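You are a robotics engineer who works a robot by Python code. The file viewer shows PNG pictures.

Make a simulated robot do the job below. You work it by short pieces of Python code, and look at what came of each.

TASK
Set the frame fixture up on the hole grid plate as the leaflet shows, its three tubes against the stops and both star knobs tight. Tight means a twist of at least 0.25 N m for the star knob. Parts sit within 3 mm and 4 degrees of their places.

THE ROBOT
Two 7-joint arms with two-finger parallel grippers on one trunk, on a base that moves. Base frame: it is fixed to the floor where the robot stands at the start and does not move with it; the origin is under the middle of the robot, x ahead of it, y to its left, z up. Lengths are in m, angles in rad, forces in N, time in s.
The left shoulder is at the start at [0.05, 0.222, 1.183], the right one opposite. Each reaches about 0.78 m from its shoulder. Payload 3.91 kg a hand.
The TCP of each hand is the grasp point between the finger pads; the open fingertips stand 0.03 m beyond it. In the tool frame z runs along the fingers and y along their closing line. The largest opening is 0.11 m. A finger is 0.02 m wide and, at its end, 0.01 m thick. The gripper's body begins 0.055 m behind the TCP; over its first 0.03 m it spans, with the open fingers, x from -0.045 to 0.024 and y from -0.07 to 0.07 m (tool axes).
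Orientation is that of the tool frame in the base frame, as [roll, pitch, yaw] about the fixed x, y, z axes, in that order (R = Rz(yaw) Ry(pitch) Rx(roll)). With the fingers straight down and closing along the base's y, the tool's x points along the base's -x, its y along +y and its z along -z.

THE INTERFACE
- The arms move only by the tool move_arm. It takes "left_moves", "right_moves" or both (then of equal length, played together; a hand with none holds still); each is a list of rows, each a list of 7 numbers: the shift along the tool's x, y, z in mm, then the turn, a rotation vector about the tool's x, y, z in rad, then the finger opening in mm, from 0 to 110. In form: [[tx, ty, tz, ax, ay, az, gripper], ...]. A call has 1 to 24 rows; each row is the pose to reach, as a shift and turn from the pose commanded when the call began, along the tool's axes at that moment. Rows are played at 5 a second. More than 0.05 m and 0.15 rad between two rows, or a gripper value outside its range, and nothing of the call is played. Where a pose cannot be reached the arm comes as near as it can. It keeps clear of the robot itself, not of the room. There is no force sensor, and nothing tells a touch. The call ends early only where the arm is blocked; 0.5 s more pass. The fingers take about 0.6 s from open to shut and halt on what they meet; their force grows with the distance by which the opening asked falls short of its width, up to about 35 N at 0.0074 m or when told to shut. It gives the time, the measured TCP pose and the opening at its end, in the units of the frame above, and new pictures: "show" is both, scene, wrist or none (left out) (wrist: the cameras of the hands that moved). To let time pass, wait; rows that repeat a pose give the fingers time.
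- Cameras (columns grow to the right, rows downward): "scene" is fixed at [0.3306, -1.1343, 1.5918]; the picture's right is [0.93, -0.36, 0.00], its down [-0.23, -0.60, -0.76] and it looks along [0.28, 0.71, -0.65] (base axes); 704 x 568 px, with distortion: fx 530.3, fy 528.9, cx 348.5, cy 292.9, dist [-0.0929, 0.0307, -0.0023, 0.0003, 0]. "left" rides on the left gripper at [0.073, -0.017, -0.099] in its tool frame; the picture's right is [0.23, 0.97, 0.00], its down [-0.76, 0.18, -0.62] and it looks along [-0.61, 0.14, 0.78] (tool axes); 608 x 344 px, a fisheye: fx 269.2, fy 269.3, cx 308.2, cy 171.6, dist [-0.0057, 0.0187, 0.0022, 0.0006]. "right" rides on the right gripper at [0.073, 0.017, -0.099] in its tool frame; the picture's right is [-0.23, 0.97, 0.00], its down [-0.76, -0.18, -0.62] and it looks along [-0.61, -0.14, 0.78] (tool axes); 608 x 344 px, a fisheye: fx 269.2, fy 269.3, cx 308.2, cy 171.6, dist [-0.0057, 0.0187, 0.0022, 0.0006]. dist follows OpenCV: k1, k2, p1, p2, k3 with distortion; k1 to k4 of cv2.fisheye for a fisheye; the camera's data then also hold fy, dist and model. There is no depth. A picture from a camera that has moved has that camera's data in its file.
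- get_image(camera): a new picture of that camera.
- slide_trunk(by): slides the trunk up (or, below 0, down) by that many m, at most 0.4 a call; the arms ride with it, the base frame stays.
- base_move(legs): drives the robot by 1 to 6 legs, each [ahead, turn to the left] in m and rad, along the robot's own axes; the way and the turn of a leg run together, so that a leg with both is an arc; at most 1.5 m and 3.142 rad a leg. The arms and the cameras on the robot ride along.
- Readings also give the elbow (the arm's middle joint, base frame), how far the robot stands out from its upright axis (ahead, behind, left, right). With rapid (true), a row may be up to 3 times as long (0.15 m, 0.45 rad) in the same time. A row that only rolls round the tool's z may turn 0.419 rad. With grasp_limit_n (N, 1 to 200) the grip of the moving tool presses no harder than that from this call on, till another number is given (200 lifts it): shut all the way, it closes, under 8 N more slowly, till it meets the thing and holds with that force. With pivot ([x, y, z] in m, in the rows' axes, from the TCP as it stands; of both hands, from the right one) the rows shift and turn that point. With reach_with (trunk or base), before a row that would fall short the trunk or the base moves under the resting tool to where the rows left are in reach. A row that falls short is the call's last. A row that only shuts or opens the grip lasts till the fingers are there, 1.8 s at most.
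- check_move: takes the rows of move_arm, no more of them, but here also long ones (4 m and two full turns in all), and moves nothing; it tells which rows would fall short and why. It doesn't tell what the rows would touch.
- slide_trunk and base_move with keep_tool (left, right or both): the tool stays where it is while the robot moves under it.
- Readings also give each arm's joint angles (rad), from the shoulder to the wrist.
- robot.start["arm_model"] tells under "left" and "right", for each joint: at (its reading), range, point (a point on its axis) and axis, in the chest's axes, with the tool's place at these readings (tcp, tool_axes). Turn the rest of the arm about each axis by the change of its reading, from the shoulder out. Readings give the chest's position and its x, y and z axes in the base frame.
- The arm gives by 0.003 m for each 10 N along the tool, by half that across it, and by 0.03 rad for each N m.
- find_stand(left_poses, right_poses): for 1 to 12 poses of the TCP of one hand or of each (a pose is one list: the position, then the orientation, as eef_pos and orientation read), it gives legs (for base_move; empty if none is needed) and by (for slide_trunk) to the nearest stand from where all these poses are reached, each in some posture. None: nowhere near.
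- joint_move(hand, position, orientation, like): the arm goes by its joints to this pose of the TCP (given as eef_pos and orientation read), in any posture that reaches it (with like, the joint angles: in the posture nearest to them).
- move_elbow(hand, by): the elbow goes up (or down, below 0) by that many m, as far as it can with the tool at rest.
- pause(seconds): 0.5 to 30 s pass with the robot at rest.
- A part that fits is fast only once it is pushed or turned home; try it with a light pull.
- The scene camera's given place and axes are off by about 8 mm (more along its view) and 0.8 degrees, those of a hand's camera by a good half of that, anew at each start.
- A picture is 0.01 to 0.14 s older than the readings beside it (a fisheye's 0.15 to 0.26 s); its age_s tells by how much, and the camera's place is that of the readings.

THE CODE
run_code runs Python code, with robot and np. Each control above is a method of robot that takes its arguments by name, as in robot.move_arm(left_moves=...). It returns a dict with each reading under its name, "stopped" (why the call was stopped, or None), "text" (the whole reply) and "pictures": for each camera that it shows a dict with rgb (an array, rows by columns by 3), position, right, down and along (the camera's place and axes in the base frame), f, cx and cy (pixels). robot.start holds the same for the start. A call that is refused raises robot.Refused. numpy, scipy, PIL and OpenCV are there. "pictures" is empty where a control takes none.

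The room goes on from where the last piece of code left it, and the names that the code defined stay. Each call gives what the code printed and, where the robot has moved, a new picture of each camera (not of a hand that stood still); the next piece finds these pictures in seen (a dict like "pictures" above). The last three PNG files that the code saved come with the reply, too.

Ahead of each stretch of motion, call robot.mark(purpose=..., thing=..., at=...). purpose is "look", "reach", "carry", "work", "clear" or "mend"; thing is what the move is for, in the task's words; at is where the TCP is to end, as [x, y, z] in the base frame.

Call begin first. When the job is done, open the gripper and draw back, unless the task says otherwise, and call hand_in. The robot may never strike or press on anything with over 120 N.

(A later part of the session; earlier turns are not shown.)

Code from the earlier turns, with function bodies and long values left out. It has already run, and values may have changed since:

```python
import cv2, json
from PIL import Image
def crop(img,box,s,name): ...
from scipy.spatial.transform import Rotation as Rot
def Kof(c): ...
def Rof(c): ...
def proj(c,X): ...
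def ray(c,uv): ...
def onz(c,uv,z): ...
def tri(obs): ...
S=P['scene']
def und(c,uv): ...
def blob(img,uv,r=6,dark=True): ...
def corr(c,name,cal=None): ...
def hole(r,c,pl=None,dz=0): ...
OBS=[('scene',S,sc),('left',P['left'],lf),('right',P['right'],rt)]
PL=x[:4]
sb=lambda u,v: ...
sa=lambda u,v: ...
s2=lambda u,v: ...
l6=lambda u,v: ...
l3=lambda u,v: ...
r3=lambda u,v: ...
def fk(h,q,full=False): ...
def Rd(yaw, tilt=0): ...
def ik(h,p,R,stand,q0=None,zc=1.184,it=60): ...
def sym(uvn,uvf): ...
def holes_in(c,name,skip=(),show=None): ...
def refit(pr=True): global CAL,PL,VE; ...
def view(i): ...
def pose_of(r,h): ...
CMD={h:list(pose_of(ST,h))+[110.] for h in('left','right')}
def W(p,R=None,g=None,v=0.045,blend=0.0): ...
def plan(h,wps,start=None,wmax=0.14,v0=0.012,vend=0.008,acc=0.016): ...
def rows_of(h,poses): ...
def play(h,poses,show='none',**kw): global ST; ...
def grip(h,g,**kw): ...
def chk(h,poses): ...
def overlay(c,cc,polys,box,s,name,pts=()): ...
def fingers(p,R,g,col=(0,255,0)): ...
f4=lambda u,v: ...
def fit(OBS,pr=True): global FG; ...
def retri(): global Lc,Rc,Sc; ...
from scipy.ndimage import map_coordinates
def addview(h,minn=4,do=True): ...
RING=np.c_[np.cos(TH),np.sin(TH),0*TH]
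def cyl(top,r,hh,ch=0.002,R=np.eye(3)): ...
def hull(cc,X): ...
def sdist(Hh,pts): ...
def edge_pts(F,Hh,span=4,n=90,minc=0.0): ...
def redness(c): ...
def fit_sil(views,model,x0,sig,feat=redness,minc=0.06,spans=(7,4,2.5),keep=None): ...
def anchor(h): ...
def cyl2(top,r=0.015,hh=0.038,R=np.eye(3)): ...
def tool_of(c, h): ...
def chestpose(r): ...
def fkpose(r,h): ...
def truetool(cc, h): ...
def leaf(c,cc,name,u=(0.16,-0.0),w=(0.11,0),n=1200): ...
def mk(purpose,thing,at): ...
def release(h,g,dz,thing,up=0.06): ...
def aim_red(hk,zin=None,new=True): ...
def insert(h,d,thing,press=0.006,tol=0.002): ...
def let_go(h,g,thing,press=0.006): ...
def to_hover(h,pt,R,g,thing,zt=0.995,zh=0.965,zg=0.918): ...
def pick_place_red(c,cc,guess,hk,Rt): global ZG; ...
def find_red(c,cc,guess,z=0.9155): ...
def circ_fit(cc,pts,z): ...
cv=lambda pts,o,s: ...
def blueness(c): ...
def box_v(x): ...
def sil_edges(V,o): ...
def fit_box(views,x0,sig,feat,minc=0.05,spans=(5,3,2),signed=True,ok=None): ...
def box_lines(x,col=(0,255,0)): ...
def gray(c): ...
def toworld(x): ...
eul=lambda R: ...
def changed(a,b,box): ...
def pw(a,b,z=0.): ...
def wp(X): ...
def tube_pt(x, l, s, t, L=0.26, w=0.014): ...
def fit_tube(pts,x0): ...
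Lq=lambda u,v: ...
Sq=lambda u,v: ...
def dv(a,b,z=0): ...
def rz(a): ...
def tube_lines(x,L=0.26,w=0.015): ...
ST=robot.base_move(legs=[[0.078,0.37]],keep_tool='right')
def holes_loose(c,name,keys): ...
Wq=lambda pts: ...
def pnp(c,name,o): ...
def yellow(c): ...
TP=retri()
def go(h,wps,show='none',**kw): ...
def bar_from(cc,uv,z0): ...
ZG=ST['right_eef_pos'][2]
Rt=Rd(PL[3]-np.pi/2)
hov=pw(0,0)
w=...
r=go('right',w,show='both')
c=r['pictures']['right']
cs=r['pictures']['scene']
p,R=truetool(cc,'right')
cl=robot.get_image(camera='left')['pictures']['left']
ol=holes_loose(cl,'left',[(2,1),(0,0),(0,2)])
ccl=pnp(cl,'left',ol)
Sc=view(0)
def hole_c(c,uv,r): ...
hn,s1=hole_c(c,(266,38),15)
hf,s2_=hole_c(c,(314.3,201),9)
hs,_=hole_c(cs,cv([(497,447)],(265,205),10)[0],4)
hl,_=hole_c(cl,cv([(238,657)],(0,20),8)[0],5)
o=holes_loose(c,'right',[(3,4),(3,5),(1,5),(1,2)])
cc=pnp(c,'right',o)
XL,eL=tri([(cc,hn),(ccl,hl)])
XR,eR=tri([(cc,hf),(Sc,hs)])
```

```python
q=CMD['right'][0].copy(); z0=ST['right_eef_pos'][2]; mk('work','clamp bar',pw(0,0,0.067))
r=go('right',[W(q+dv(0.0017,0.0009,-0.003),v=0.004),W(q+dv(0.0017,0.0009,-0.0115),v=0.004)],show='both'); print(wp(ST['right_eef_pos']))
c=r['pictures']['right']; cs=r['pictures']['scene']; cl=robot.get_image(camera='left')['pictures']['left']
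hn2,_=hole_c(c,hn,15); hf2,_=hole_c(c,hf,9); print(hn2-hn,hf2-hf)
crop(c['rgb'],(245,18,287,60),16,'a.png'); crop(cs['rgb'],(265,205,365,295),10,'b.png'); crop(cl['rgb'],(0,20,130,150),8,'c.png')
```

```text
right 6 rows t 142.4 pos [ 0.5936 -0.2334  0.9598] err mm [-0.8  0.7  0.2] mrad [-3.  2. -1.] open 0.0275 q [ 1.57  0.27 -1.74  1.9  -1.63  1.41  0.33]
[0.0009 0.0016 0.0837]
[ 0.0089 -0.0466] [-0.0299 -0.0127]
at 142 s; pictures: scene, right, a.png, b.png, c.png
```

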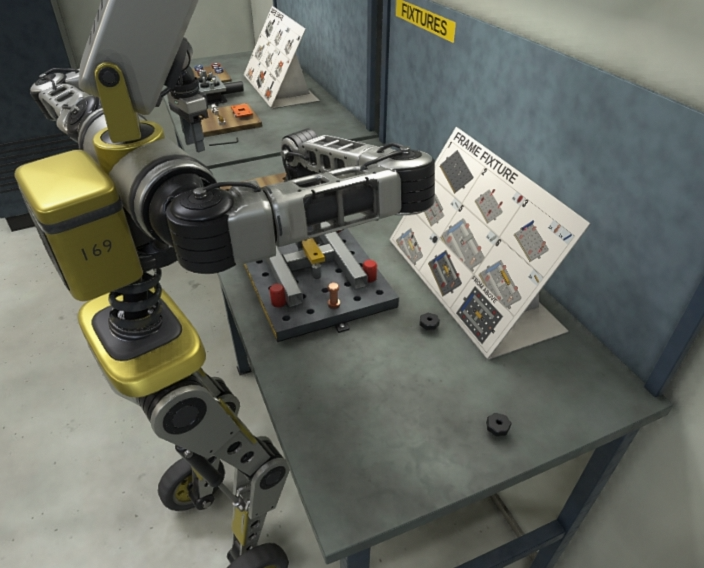

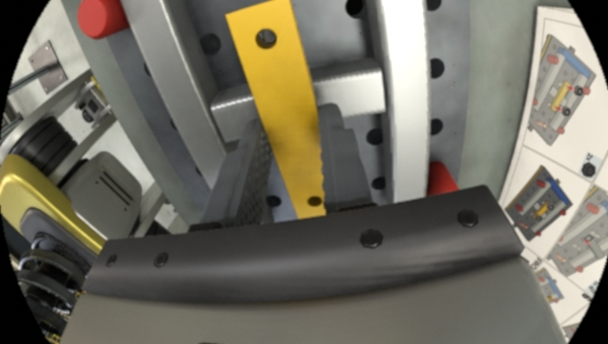

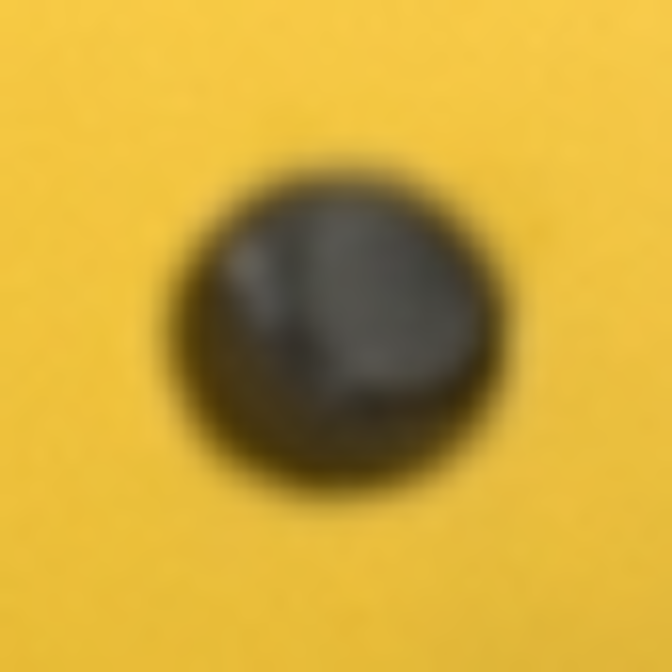

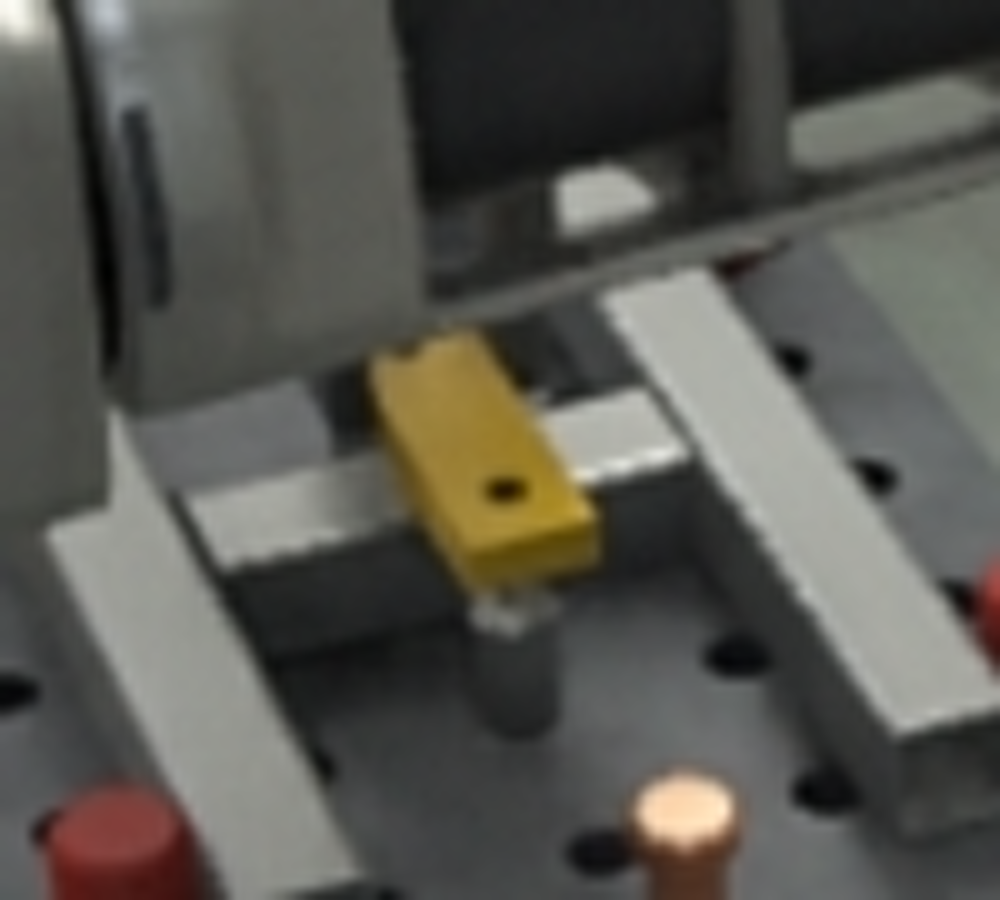

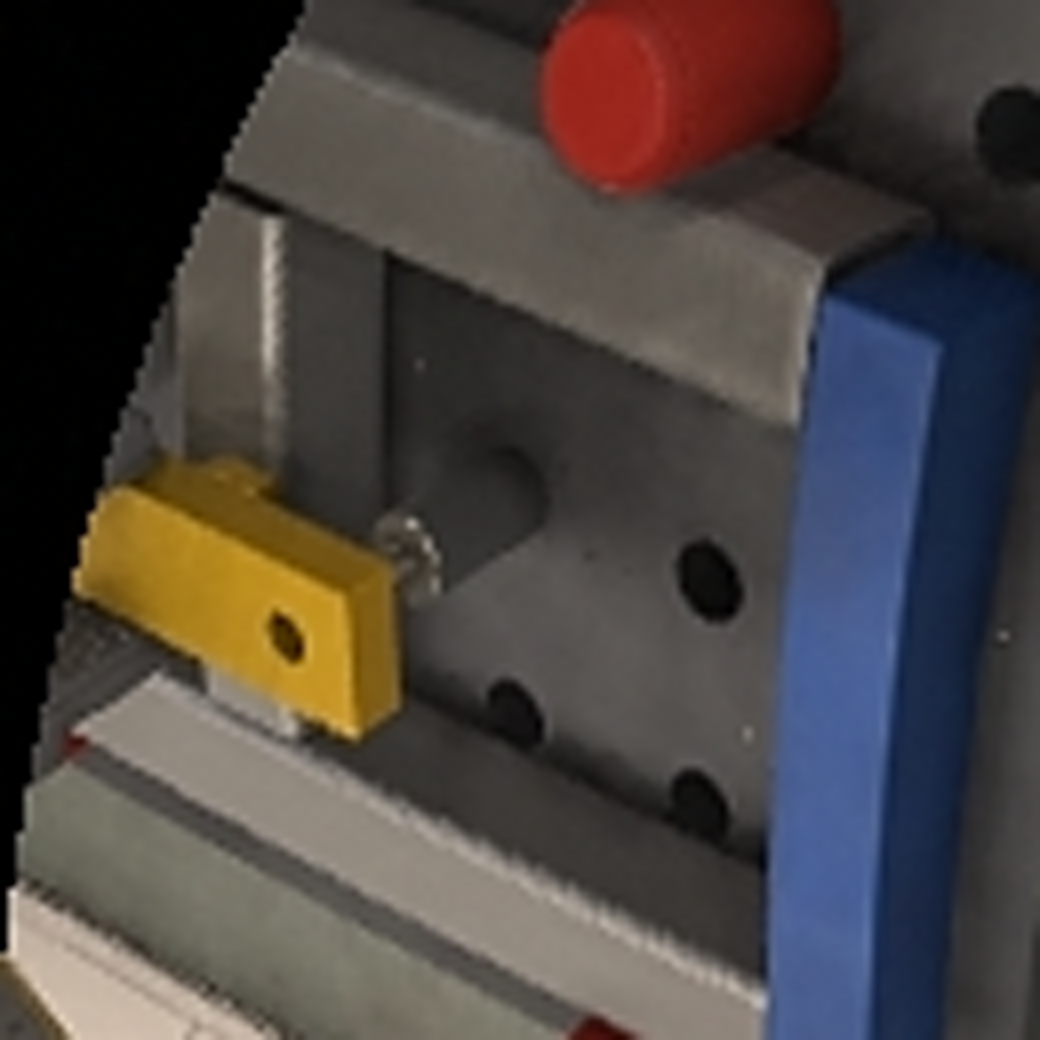

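```python
r=go('right',[W(q+dv(0.0017,0.0009,-0.0315),v=0.007)],show='both'); print(wp(ST['right_eef_pos']),z0-ST['right_eef_pos'][2])
c=r['pictures']['right']; cs=r['pictures']['scene']; cl=robot.get_image(camera='left')['pictures']['left']
BF=np.r_[pw(0,0,0.042),PL[3]+np.pi/2,0.132,0.028,0.012]
overlay(cs,Sc,box_lines(BF),(265,205,365,295),10,'b.png'); overlay(cl,ccl,box_lines(BF),(0,20,130,150),8,'c.png')
print(fit_box([(cs,Sc),(cl,ccl)],BF,[.003,.003,.004,.03,1e-5,1e-5,1e-5],yellow,spans=(3,2))[0]-BF)
crop(c['rgb'],(200,0,400,230),4,'a.png')
```

```text
right 5 rows t 143.5 pos [ 0.5914 -0.235   0.943 ] err mm [-3.  -0.9  3.4] mrad [ 0. -1. -0.] open 0.0275 q [ 1.54  0.27 -1.77  1.89 -1.67  1.38  0.34]
[-0.0014 -0.      0.0669] 0.027700000000000058
[0.0003 0.0015 0.0007 0.0165 0.     0.     0.    ]
at 144 s; pictures: scene, right, b.png, c.png, a.png
```

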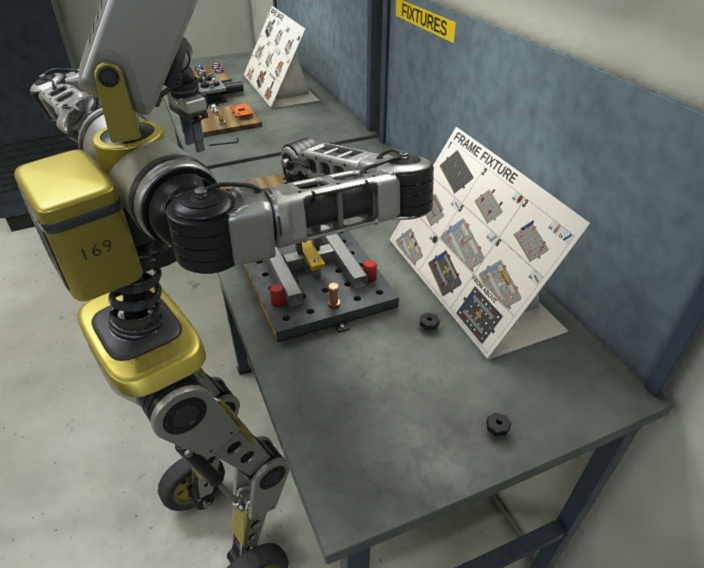

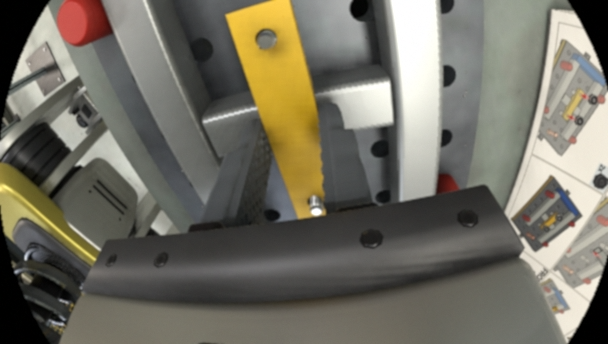

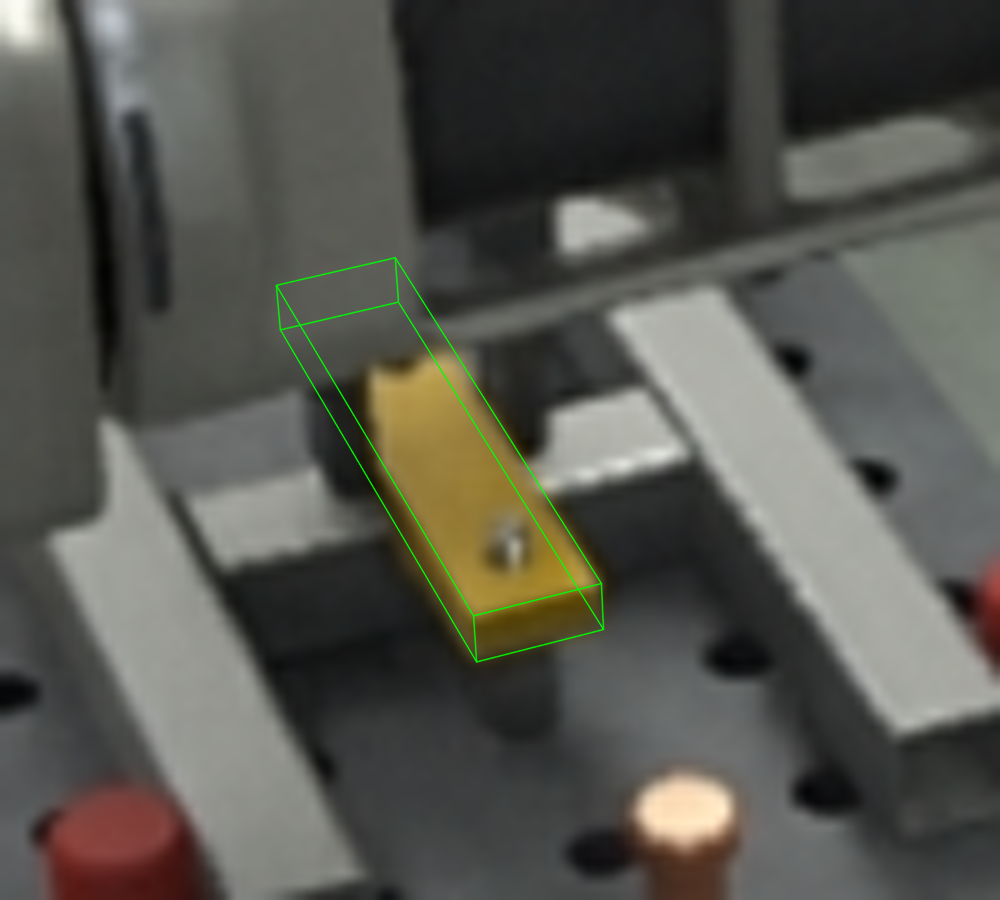

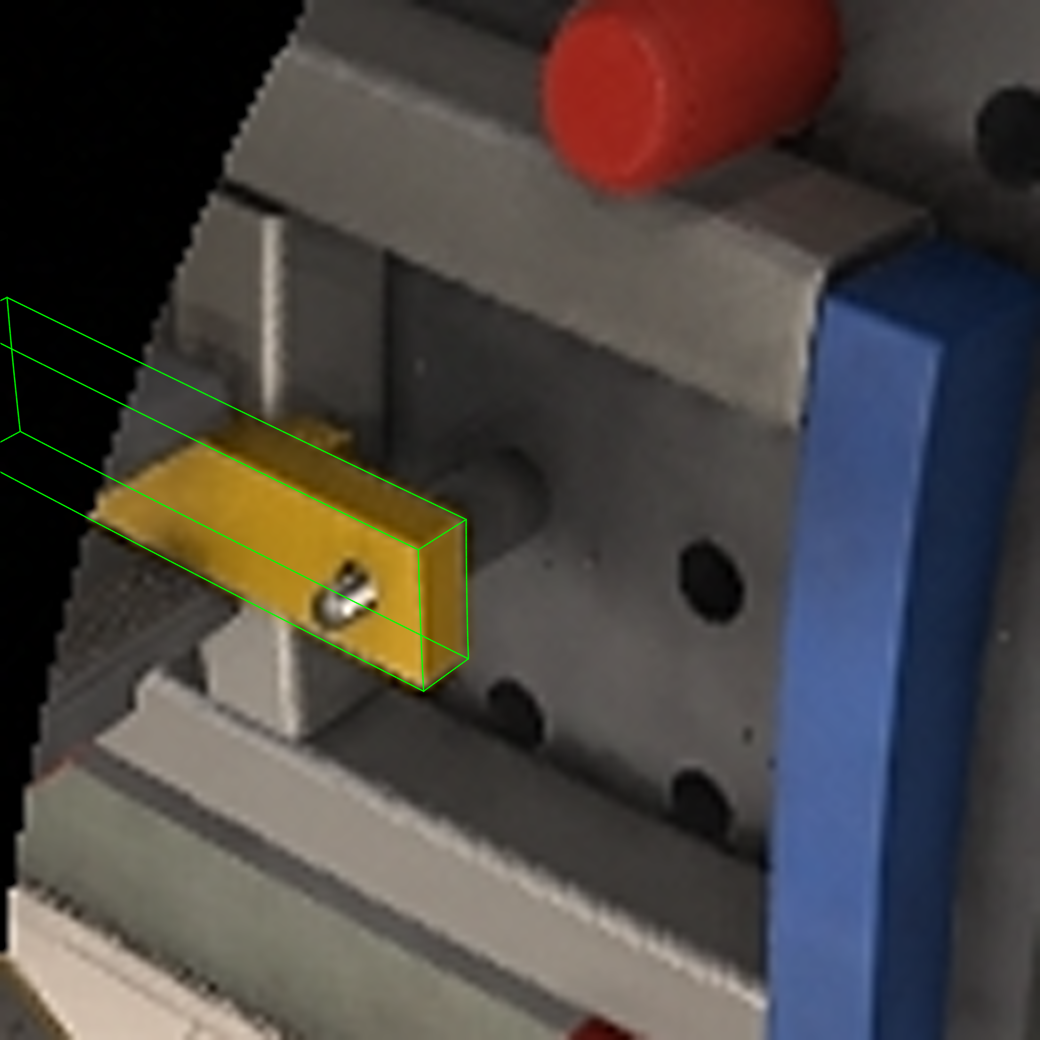

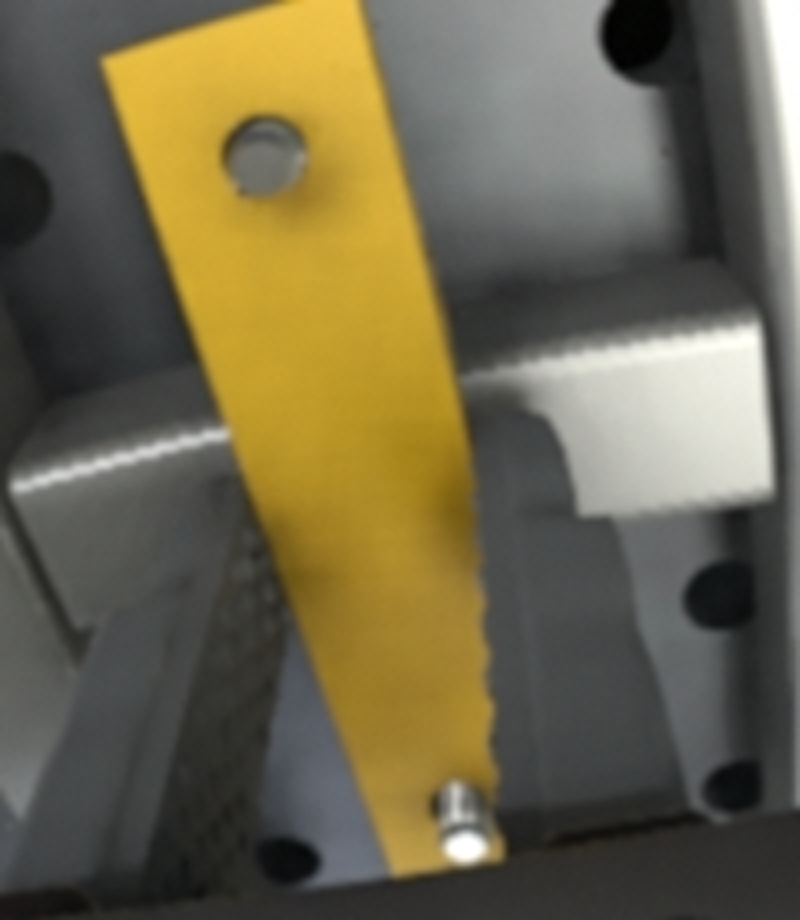

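```python
import glob
print(sorted(glob.glob('pics/*'))[-6:],len(glob.glob('pics/*')))
def rect(c,cc,cen,z,half=0.035,n=420,gain=2.2):
    gx,gy=np.meshgrid(np.linspace(-half,half,n),np.linspace(half,-half,n))
    uv=proj(cc,np.c_[cen[0]+gx.ravel(),cen[1]+gy.ravel(),np.full(n*n,z)]).astype(np.float32)
    im=cv2.remap(c['rgb'],uv[:,0].reshape(n,n),uv[:,1].reshape(n,n),cv2.INTER_CUBIC)
    return np.clip(im*gain,0,255).astype(np.uint8)
TP=retri(); print(TP['knob1'],TP['knob2'])
vs=[(S,Sc),(OBS[7][1],view(7)),(OBS[8][1],view(8))]
A=np.hstack([rect(a,b,TP['knob1'],0.871) for a,b in vs]); B=np.hstack([rect(a,b,TP['knob2'],0.871) for a,b in [(S,Sc),(OBS[4][1],view(4)),(OBS[3][1],view(3))]])
Image.fromarray(np.vstack([A,B])).save('a.png')
g=np.clip(OBS[8][1]['rgb']*2.2,0,255).astype(np.uint8); crop(g,(60,80,140,150),10,'b.png')
g=np.clip(S['rgb']*2.0,0,255).astype(np.uint8); crop(g,(410,305,450,345),18,'c.png')
```

```text
['pics/205_left.json', 'pics/205_left.png', 'pics/205_right.json', 'pics/205_right.png', 'pics/205_scene.json', 'pics/205_scene.png'] 512
[ 0.754  -0.4879  0.8678] [ 0.7415 -0.7477  0.8678]
at 144 s; pictures: a.png, b.png, c.png
```

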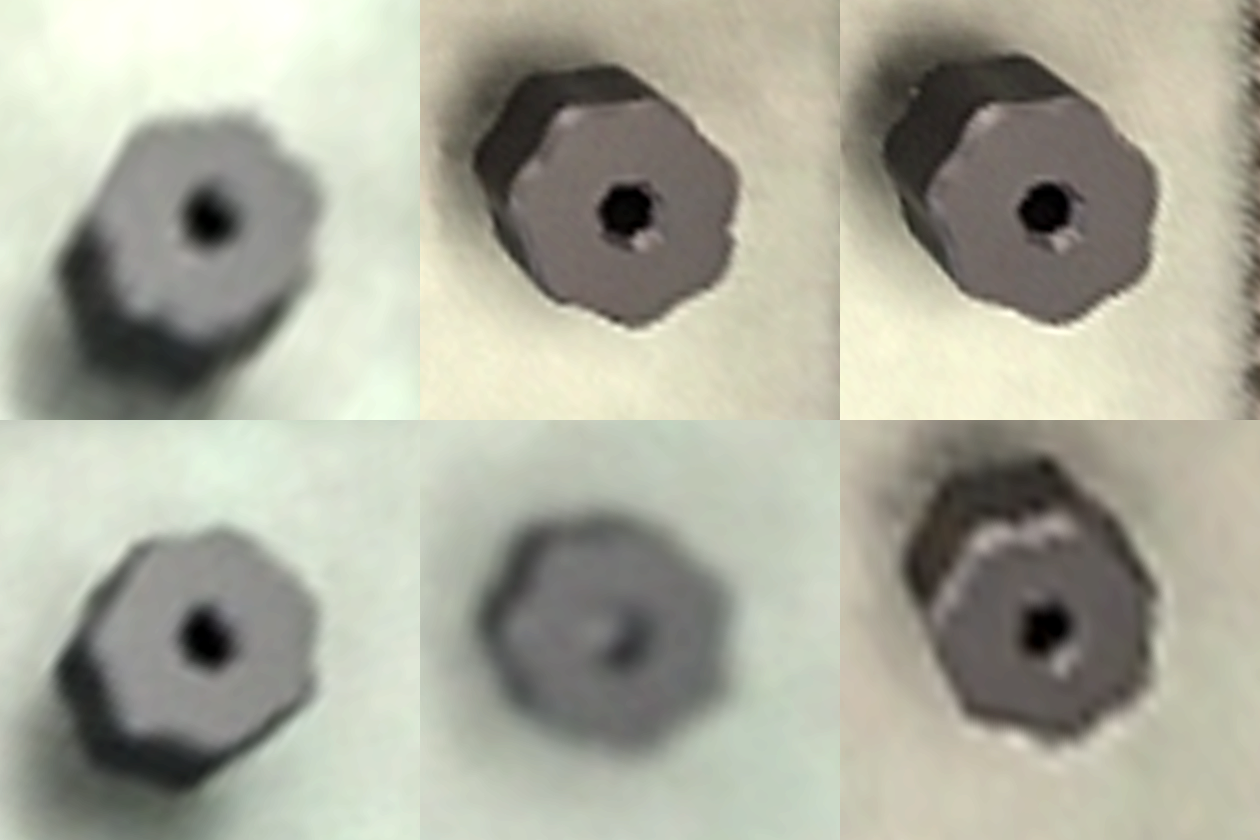

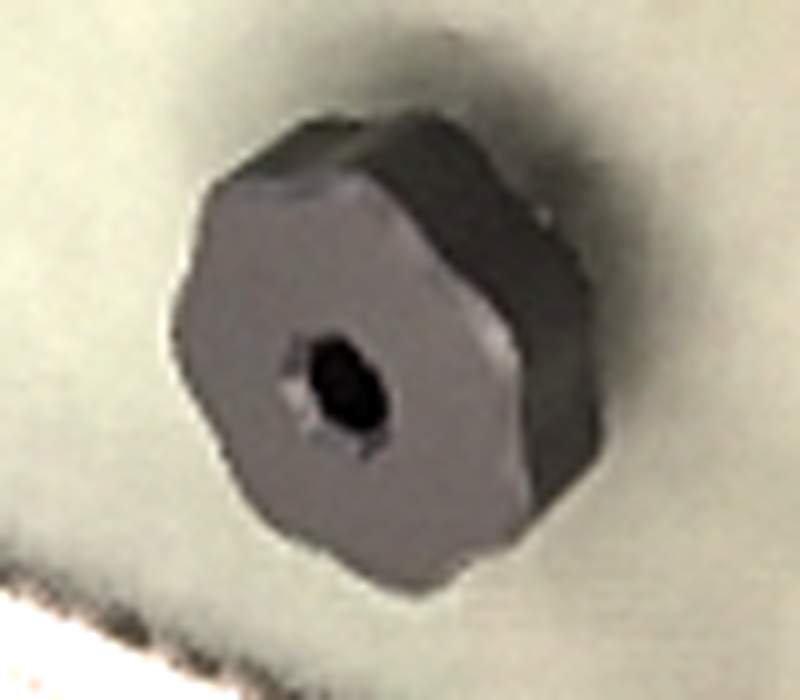

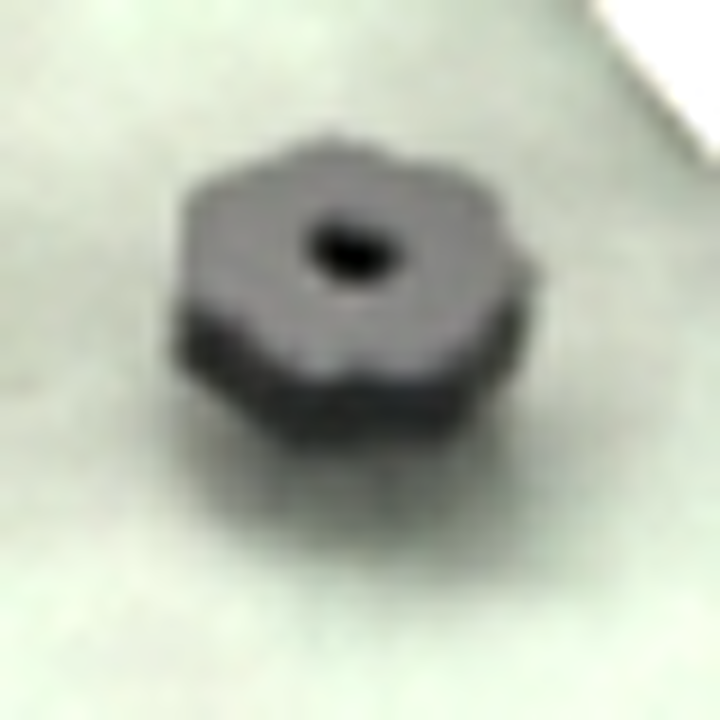

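```python
CMD['right'][0]=CMD['right'][0]+dv(-0.001,0)
p=CMD['right'][0]+dv(-0.0,0,0.003); mk('clear','clamp bar',p+[0,0,0.04])
play('right',[[p,CMD['right'][1],0.],[p,CMD['right'][1],44.],[p,CMD['right'][1],44.]])
K1=np.array([0.7545,-0.488,0.871]); mk('reach','star knob',[K1[0],K1[1],0.887])
w=[W(p+[0,0,0.05],v=0.025,blend=0.025),W([K1[0]-0.01,K1[1]+0.015,0.975],Rd(0.0),62,blend=0.03),W([K1[0],K1[1],0.917],v=0.018)]
chk('right',plan('right',w))
r=go('right',w,show='both'); c=r['pictures']['right']; cc=corr(c,'right'); cs=r['pictures']['scene']
p,R=truetool(cc,'right'); print(p)
Image.fromarray(rect(c,cc,K1,0.871,n=840)).save('a.png')
```

```text
right 3 rows t 144.4 pos [ 0.5926 -0.2344  0.9423] err mm [-0.8 -0.3 -0.3] mrad [ 0. -1. -0.] open 0.0437 q [ 1.54  0.27 -1.77  1.89 -1.67  1.38  0.34]
every row is in reach
right 20 rows t 148.6 pos [ 0.7541 -0.4896  0.9188] err mm [-0.4 -1.6  1.8] mrad [-1.  0. -1.] open 0.0614 q [ 1.5   1.04 -1.79  1.79 -1.67  1.31 -2.08]
[ 0.7569 -0.4882  0.9189]
at 149 s; pictures: scene, right, a.png
```

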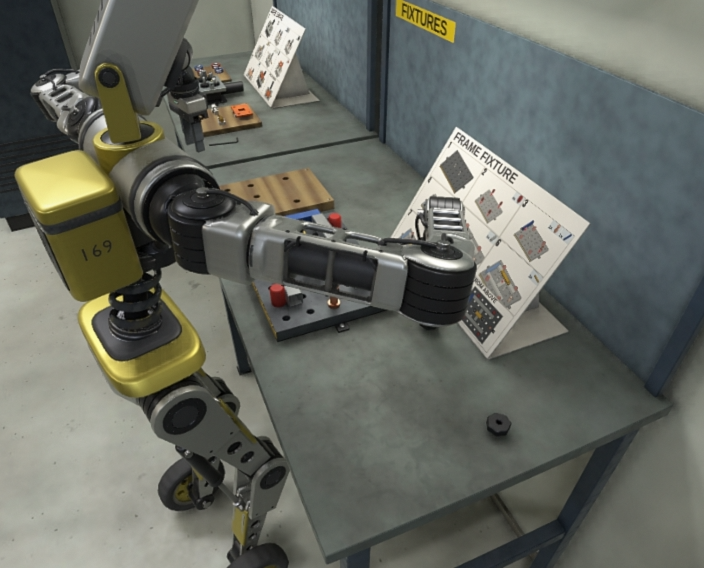

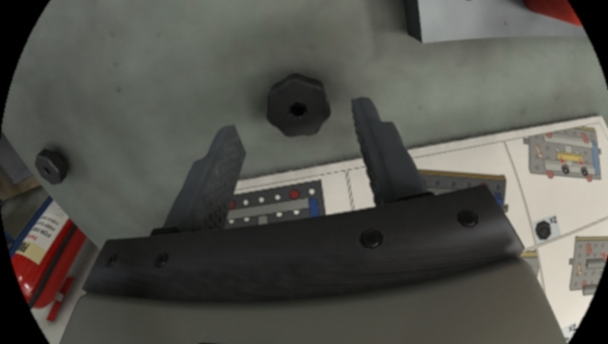

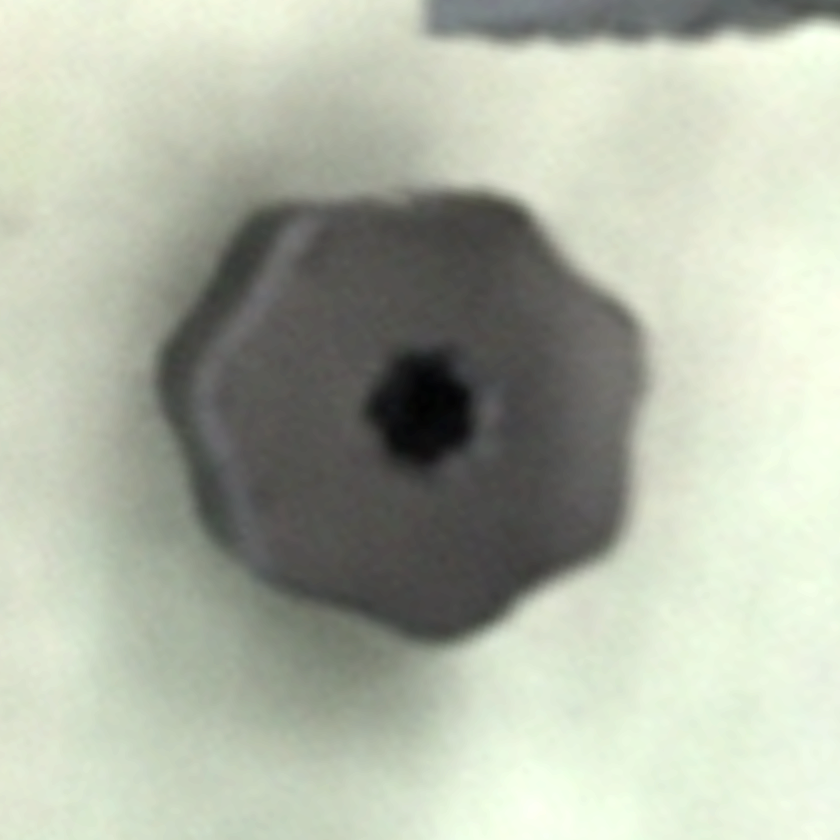

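```python
q=CMD['right'][0]+[-0.0012,0.0017,0.888-0.9188]
go('right',[W(q,Rd(0.045),52,v=0.012)]); assert abs(ST['right_eef_pos'][2]-0.888)<0.003
grip('right',0); assert 0.033<ST['right_opening']<0.043
ZG=ST['right_eef_pos'][2]; VG=robot.get_image(camera='right')['pictures']['right']
Y0=1.45; hov=pw(0,0.05); hov[2]=ZG+0.028+0.052+0.008
w=[W(q+[-0.003,0,0.05],v=0.022,blend=0.02),W([0.70,-0.42,0.99],Rd(0.5),blend=0.04),W([hov[0],hov[1],0.997],Rd(Y0),blend=0.012),W(hov,v=0.012)]
chk('right',plan('right',w)); mk('carry','star knob',hov-[0,0,0.01])
r=go('right',w,show='both'); c=r['pictures']['right']; cc=corr(c,'right'); cs=r['pictures']['scene']; print(ST['text'])
cl=robot.get_image(camera='left')['pictures']['left']
overlay(c,cc,[(hole(i,j)+RING*.008,(255,255,0)) for i in range(5) for j in range(1,7)],(60,0,560,240),3,'a.png')
crop(np.clip(cs['rgb']*1.4,0,255).astype(np.uint8),(265,195,365,285),10,'b.png'); crop(np.clip(cl['rgb']*1.4,0,255).astype(np.uint8),(0,20,130,150),8,'c.png')
```

```text
right 3 rows t 149.6 pos [ 0.755  -0.4866  0.887 ] err mm [ 1.7 -0.3  0.8] mrad [1. 0. 2.] open 0.0515 q [ 1.44  1.   -1.83  1.75 -1.71  1.23 -2.12]
right 1 rows t 150.3 pos [ 0.7551 -0.4866  0.8867] err mm [ 1.8 -0.3  0.5] mrad [1. 0. 2.] open 0.0364 q [ 1.44  1.   -1.83  1.75 -1.71  1.23 -2.12]
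every row is in reach
right 18 rows t 154.2 pos [ 0.5926 -0.1855  0.9743] err mm [ 0.4 -0.5 -0.4] mrad [ 3.  0. -6.] open 0.0364 q [ 1.54  0.12 -1.67  1.73 -1.62  1.47 -2.7 ]
time: 154.2
left_eef_pos: [0.4314, 0.1239, 1.0598]
left_orientation: [3.136, 0.004, -2.84]
left_opening: 0.0457
left_joint angles: [2.274, 1.707, -2.044, 2.227, -1.506, 1.801, -2.573]
left_elbow: [0.1522, 0.1757, 1.1841]
right_eef_pos: [0.5926, -0.1855, 0.9743]
right_orientation: [3.141, 0.003, -1.698]
right_opening: 0.0364
right_joint angles: [1.541, 0.124, -1.67, 1.726, -1.618, 1.47, -2.697]
right_elbow: [0.6626, -0.4676, 1.1953]
right joints allow a turn about the tool's z of: [5.76, -0.175]
trunk travel left (down, up): [-0.447, 0.036]
robot x, y, heading: [0.2656, -0.3297, 0.283]
stands out: [0.419, 0.293, 0.582, 0.293]
chest position: [0.2616, -0.3328, 1.2043]
chest axes: [[0.9601, 0.2796, 0.0], [-0.2796, 0.9601, 0.0], [0.0, 0.0, 1.0]]
at 154 s; pictures: scene, right, a.png, b.png, c.png
```

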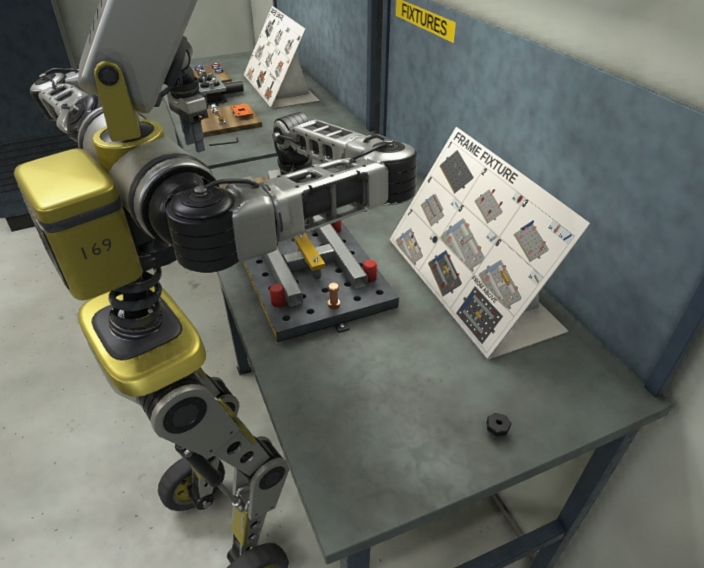

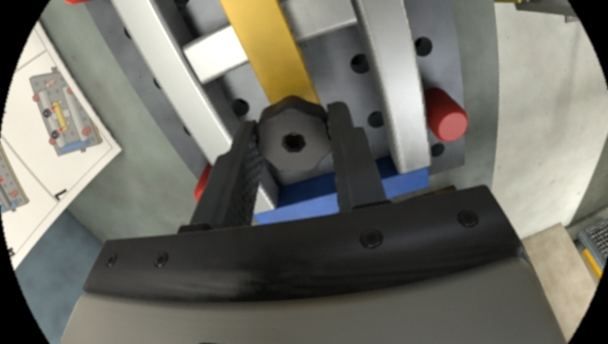

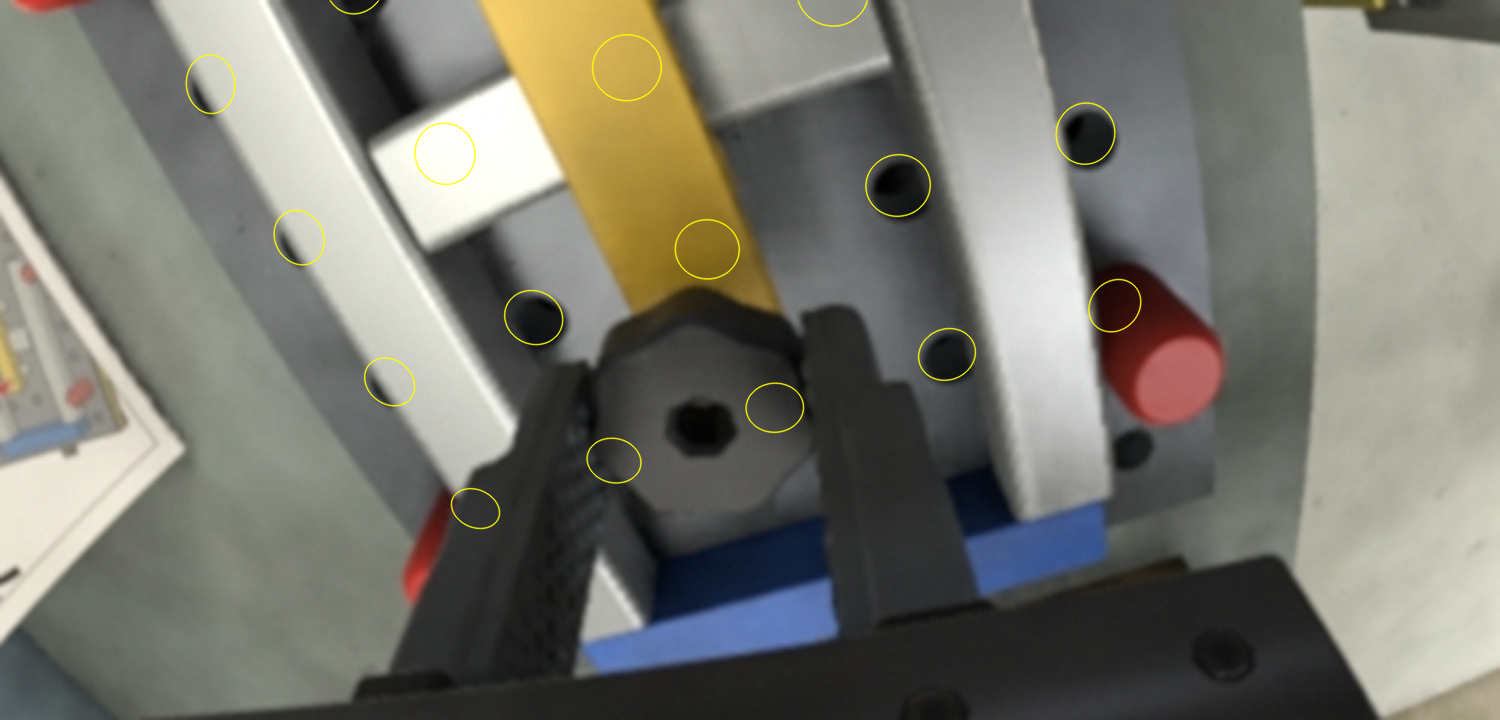

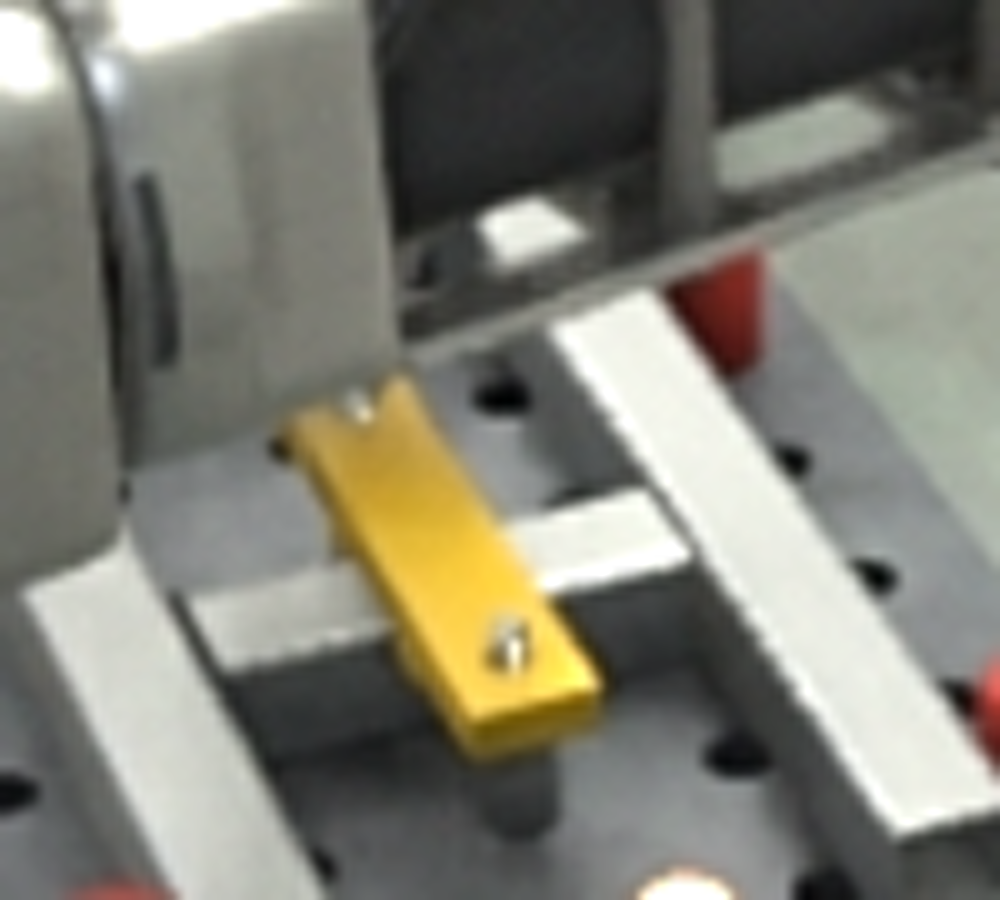

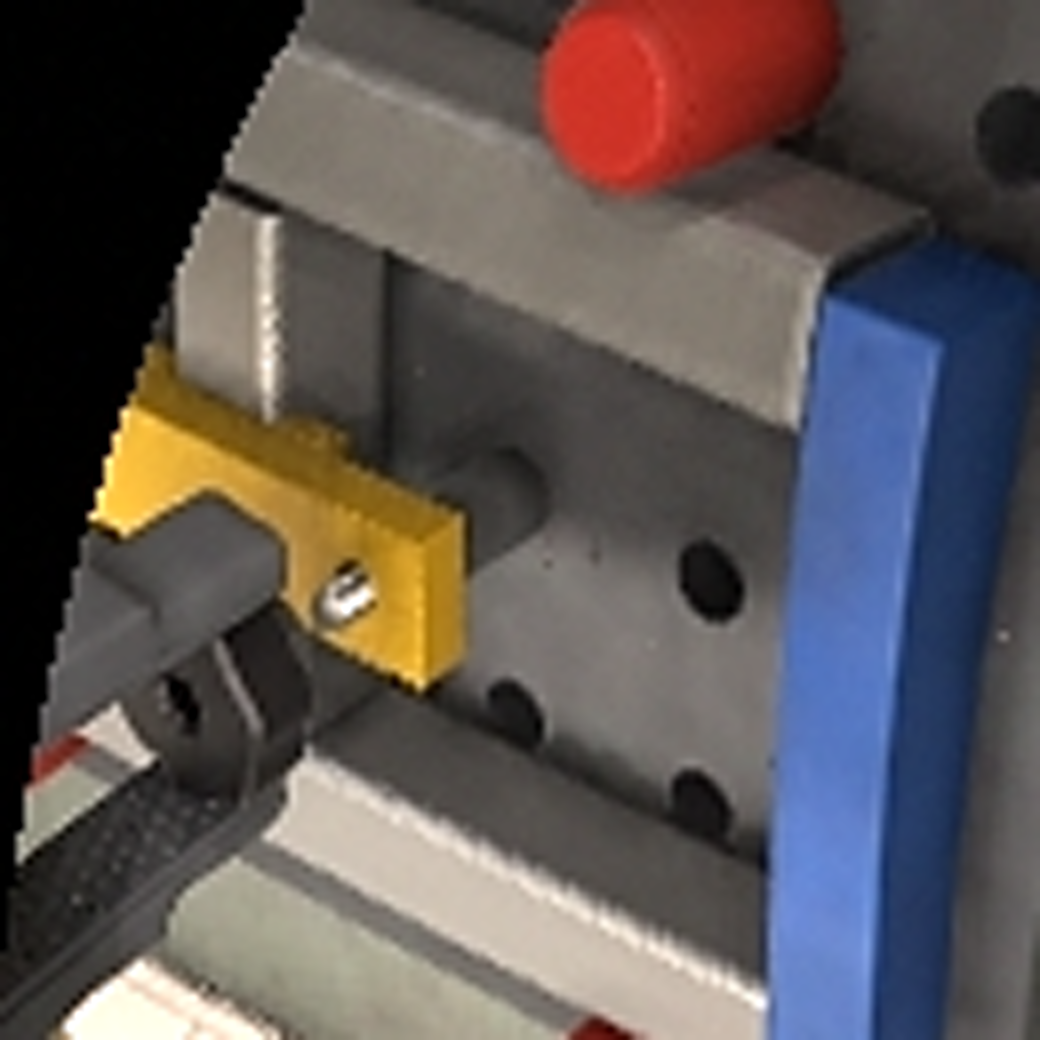

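```python
o=holes_loose(c,'right',[(1,2),(0,2),(3,2),(1,1),(0,0)]); cc=pnp(c,'right',o)
ol=holes_loose(cl,'left',[(2,1),(0,0),(0,2)]); ccl=pnp(cl,'left',ol)
p,R=truetool(cc,'right'); print(wp(p))
Image.fromarray(np.hstack([rect(c,cc,pw(0,0.05),PL[2]+0.083,half=0.025,n=600,gain=2.5),rect(cl,ccl,pw(0,0.05),PL[2]+0.083,half=0.025,n=600,gain=2.5)])).save('a.png')
hr=cv([(701,427)],(60,0),3)[0]; hl=cv([(178,703)],(0,20),8)[0]
X,e=tri([(cc,hr),(ccl,hl)]); print(wp(X),e,'in tool',R.T@(X-p))
```

```text
(1, 2) [-0.2  1.8] dia 15.1
(0, 2) [-0.6  1.9] dia 15.4
(3, 2) [-0.8  2.1] dia 15.8
(1, 1) [-0.1  1.6] dia 14.9
(0, 0) [0.3 1.4] dia 16.4
pnp [-1.2 -1.1 -1.8 -0.6  0.4 -0.3] rms 0.2655677656565171
(2, 1) [-0.7  1.6] dia 16.0
(0, 0) [-0.5  1.3] dia 15.6
(0, 2) [-0.3  2.1] dia 16.1
pnp [-0.3  0.6 -1.4  0.2 -0.2  0.1] rms 0.07316284142308778
[-0.0021  0.0493  0.0989]
[-0.0015  0.0491  0.084 ] [array([-0.4,  0.5]), array([-0. , -0.2])] in tool [ 0.0002 -0.0007  0.0149]
at 154 s; pictures: a.png
```

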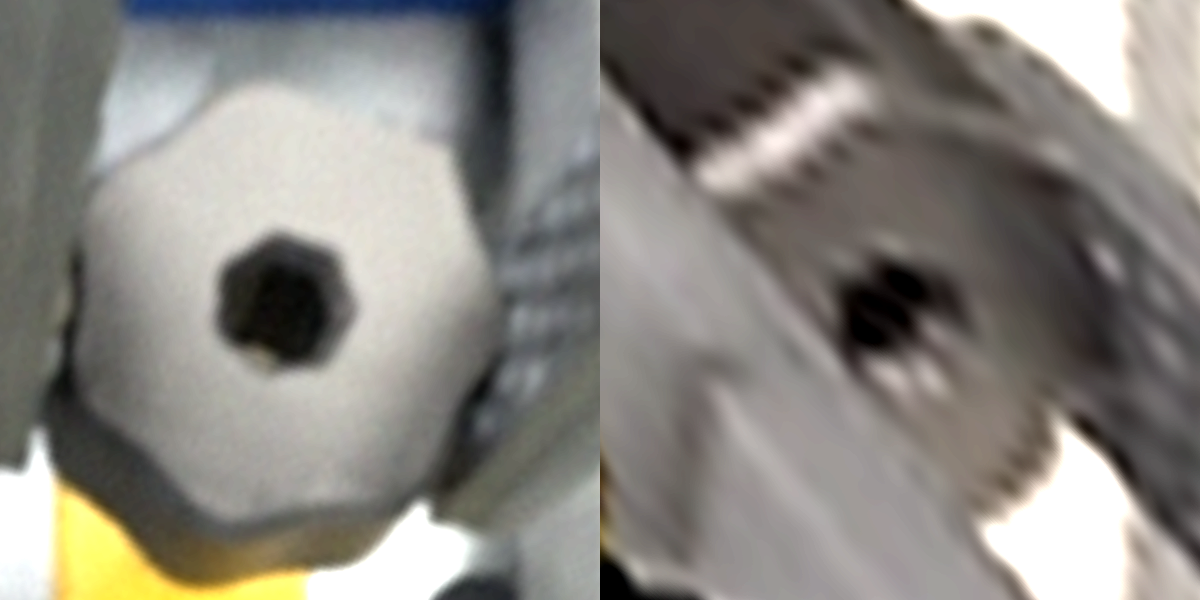

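```python
q=CMD['right'][0].copy(); z0=ST['right_eef_pos'][2]; mk('work','star knob',pw(0,0.05,0.087))
r=go('right',[W(q+dv(0.0015,0.0007,-0.004),v=0.004),W(q+dv(0.0015,0.0007,-0.0135),v=0.004)],show='both'); print(wp(ST['right_eef_pos']),z0-ST['right_eef_pos'][2])
def look_knob(b,keys,zs=None):
    global c,cl,cc,ccl
    c=robot.get_image(camera='right')['pictures']['right']; cl=robot.get_image(camera='left')['pictures']['left']
    import io,contextlib
    with contextlib.redirect_stdout(io.StringIO()):
        o=holes_loose(c,'right',keys); ol=holes_loose(cl,'left',[(2,1),(0,0),(0,2)])
    cc=pnp(c,'right',o); ccl=pnp(cl,'left',ol); p,R=truetool(cc,'right'); print('tool',wp(p))
    z=p[2]-0.0149
    Image.fromarray(rect(c,cc,pw(0,b),z,half=0.025,n=600,gain=2.2)).save('a.png')
    overlay(dict(cl,rgb=np.clip(cl['rgb']*1.5,0,255).astype(np.uint8)),ccl,[(pw(0,b,0)*[1,1,0]+[0,0,z]+RING*0.006,(0,255,0))],(0,50,100,140),10,'c.png')
look_knob(0.05,[(1,2),(0,2),(3,2),(1,1)])
```

```text
right 6 rows t 155.5 pos [ 0.5938 -0.184   0.9611] err mm [ 0.1  0.3 -0.1] mrad [ 3.  0. -6.] open 0.0364 q [ 1.52  0.12 -1.69  1.72 -1.64  1.45 -2.7 ]
[0.0016 0.051  0.085 ] 0.0132000000000001
pnp [-1.8 -1.8 -0.4 -0.7 -0.4 -1.1] rms 0.32866488377679354
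pnp [-0.6  0.4 -0.9  0.2 -0.2  0.1] rms 0.05583936086294621
tool [-0.0009  0.0504  0.085 ]
at 156 s; pictures: scene, right, a.png, c.png
```

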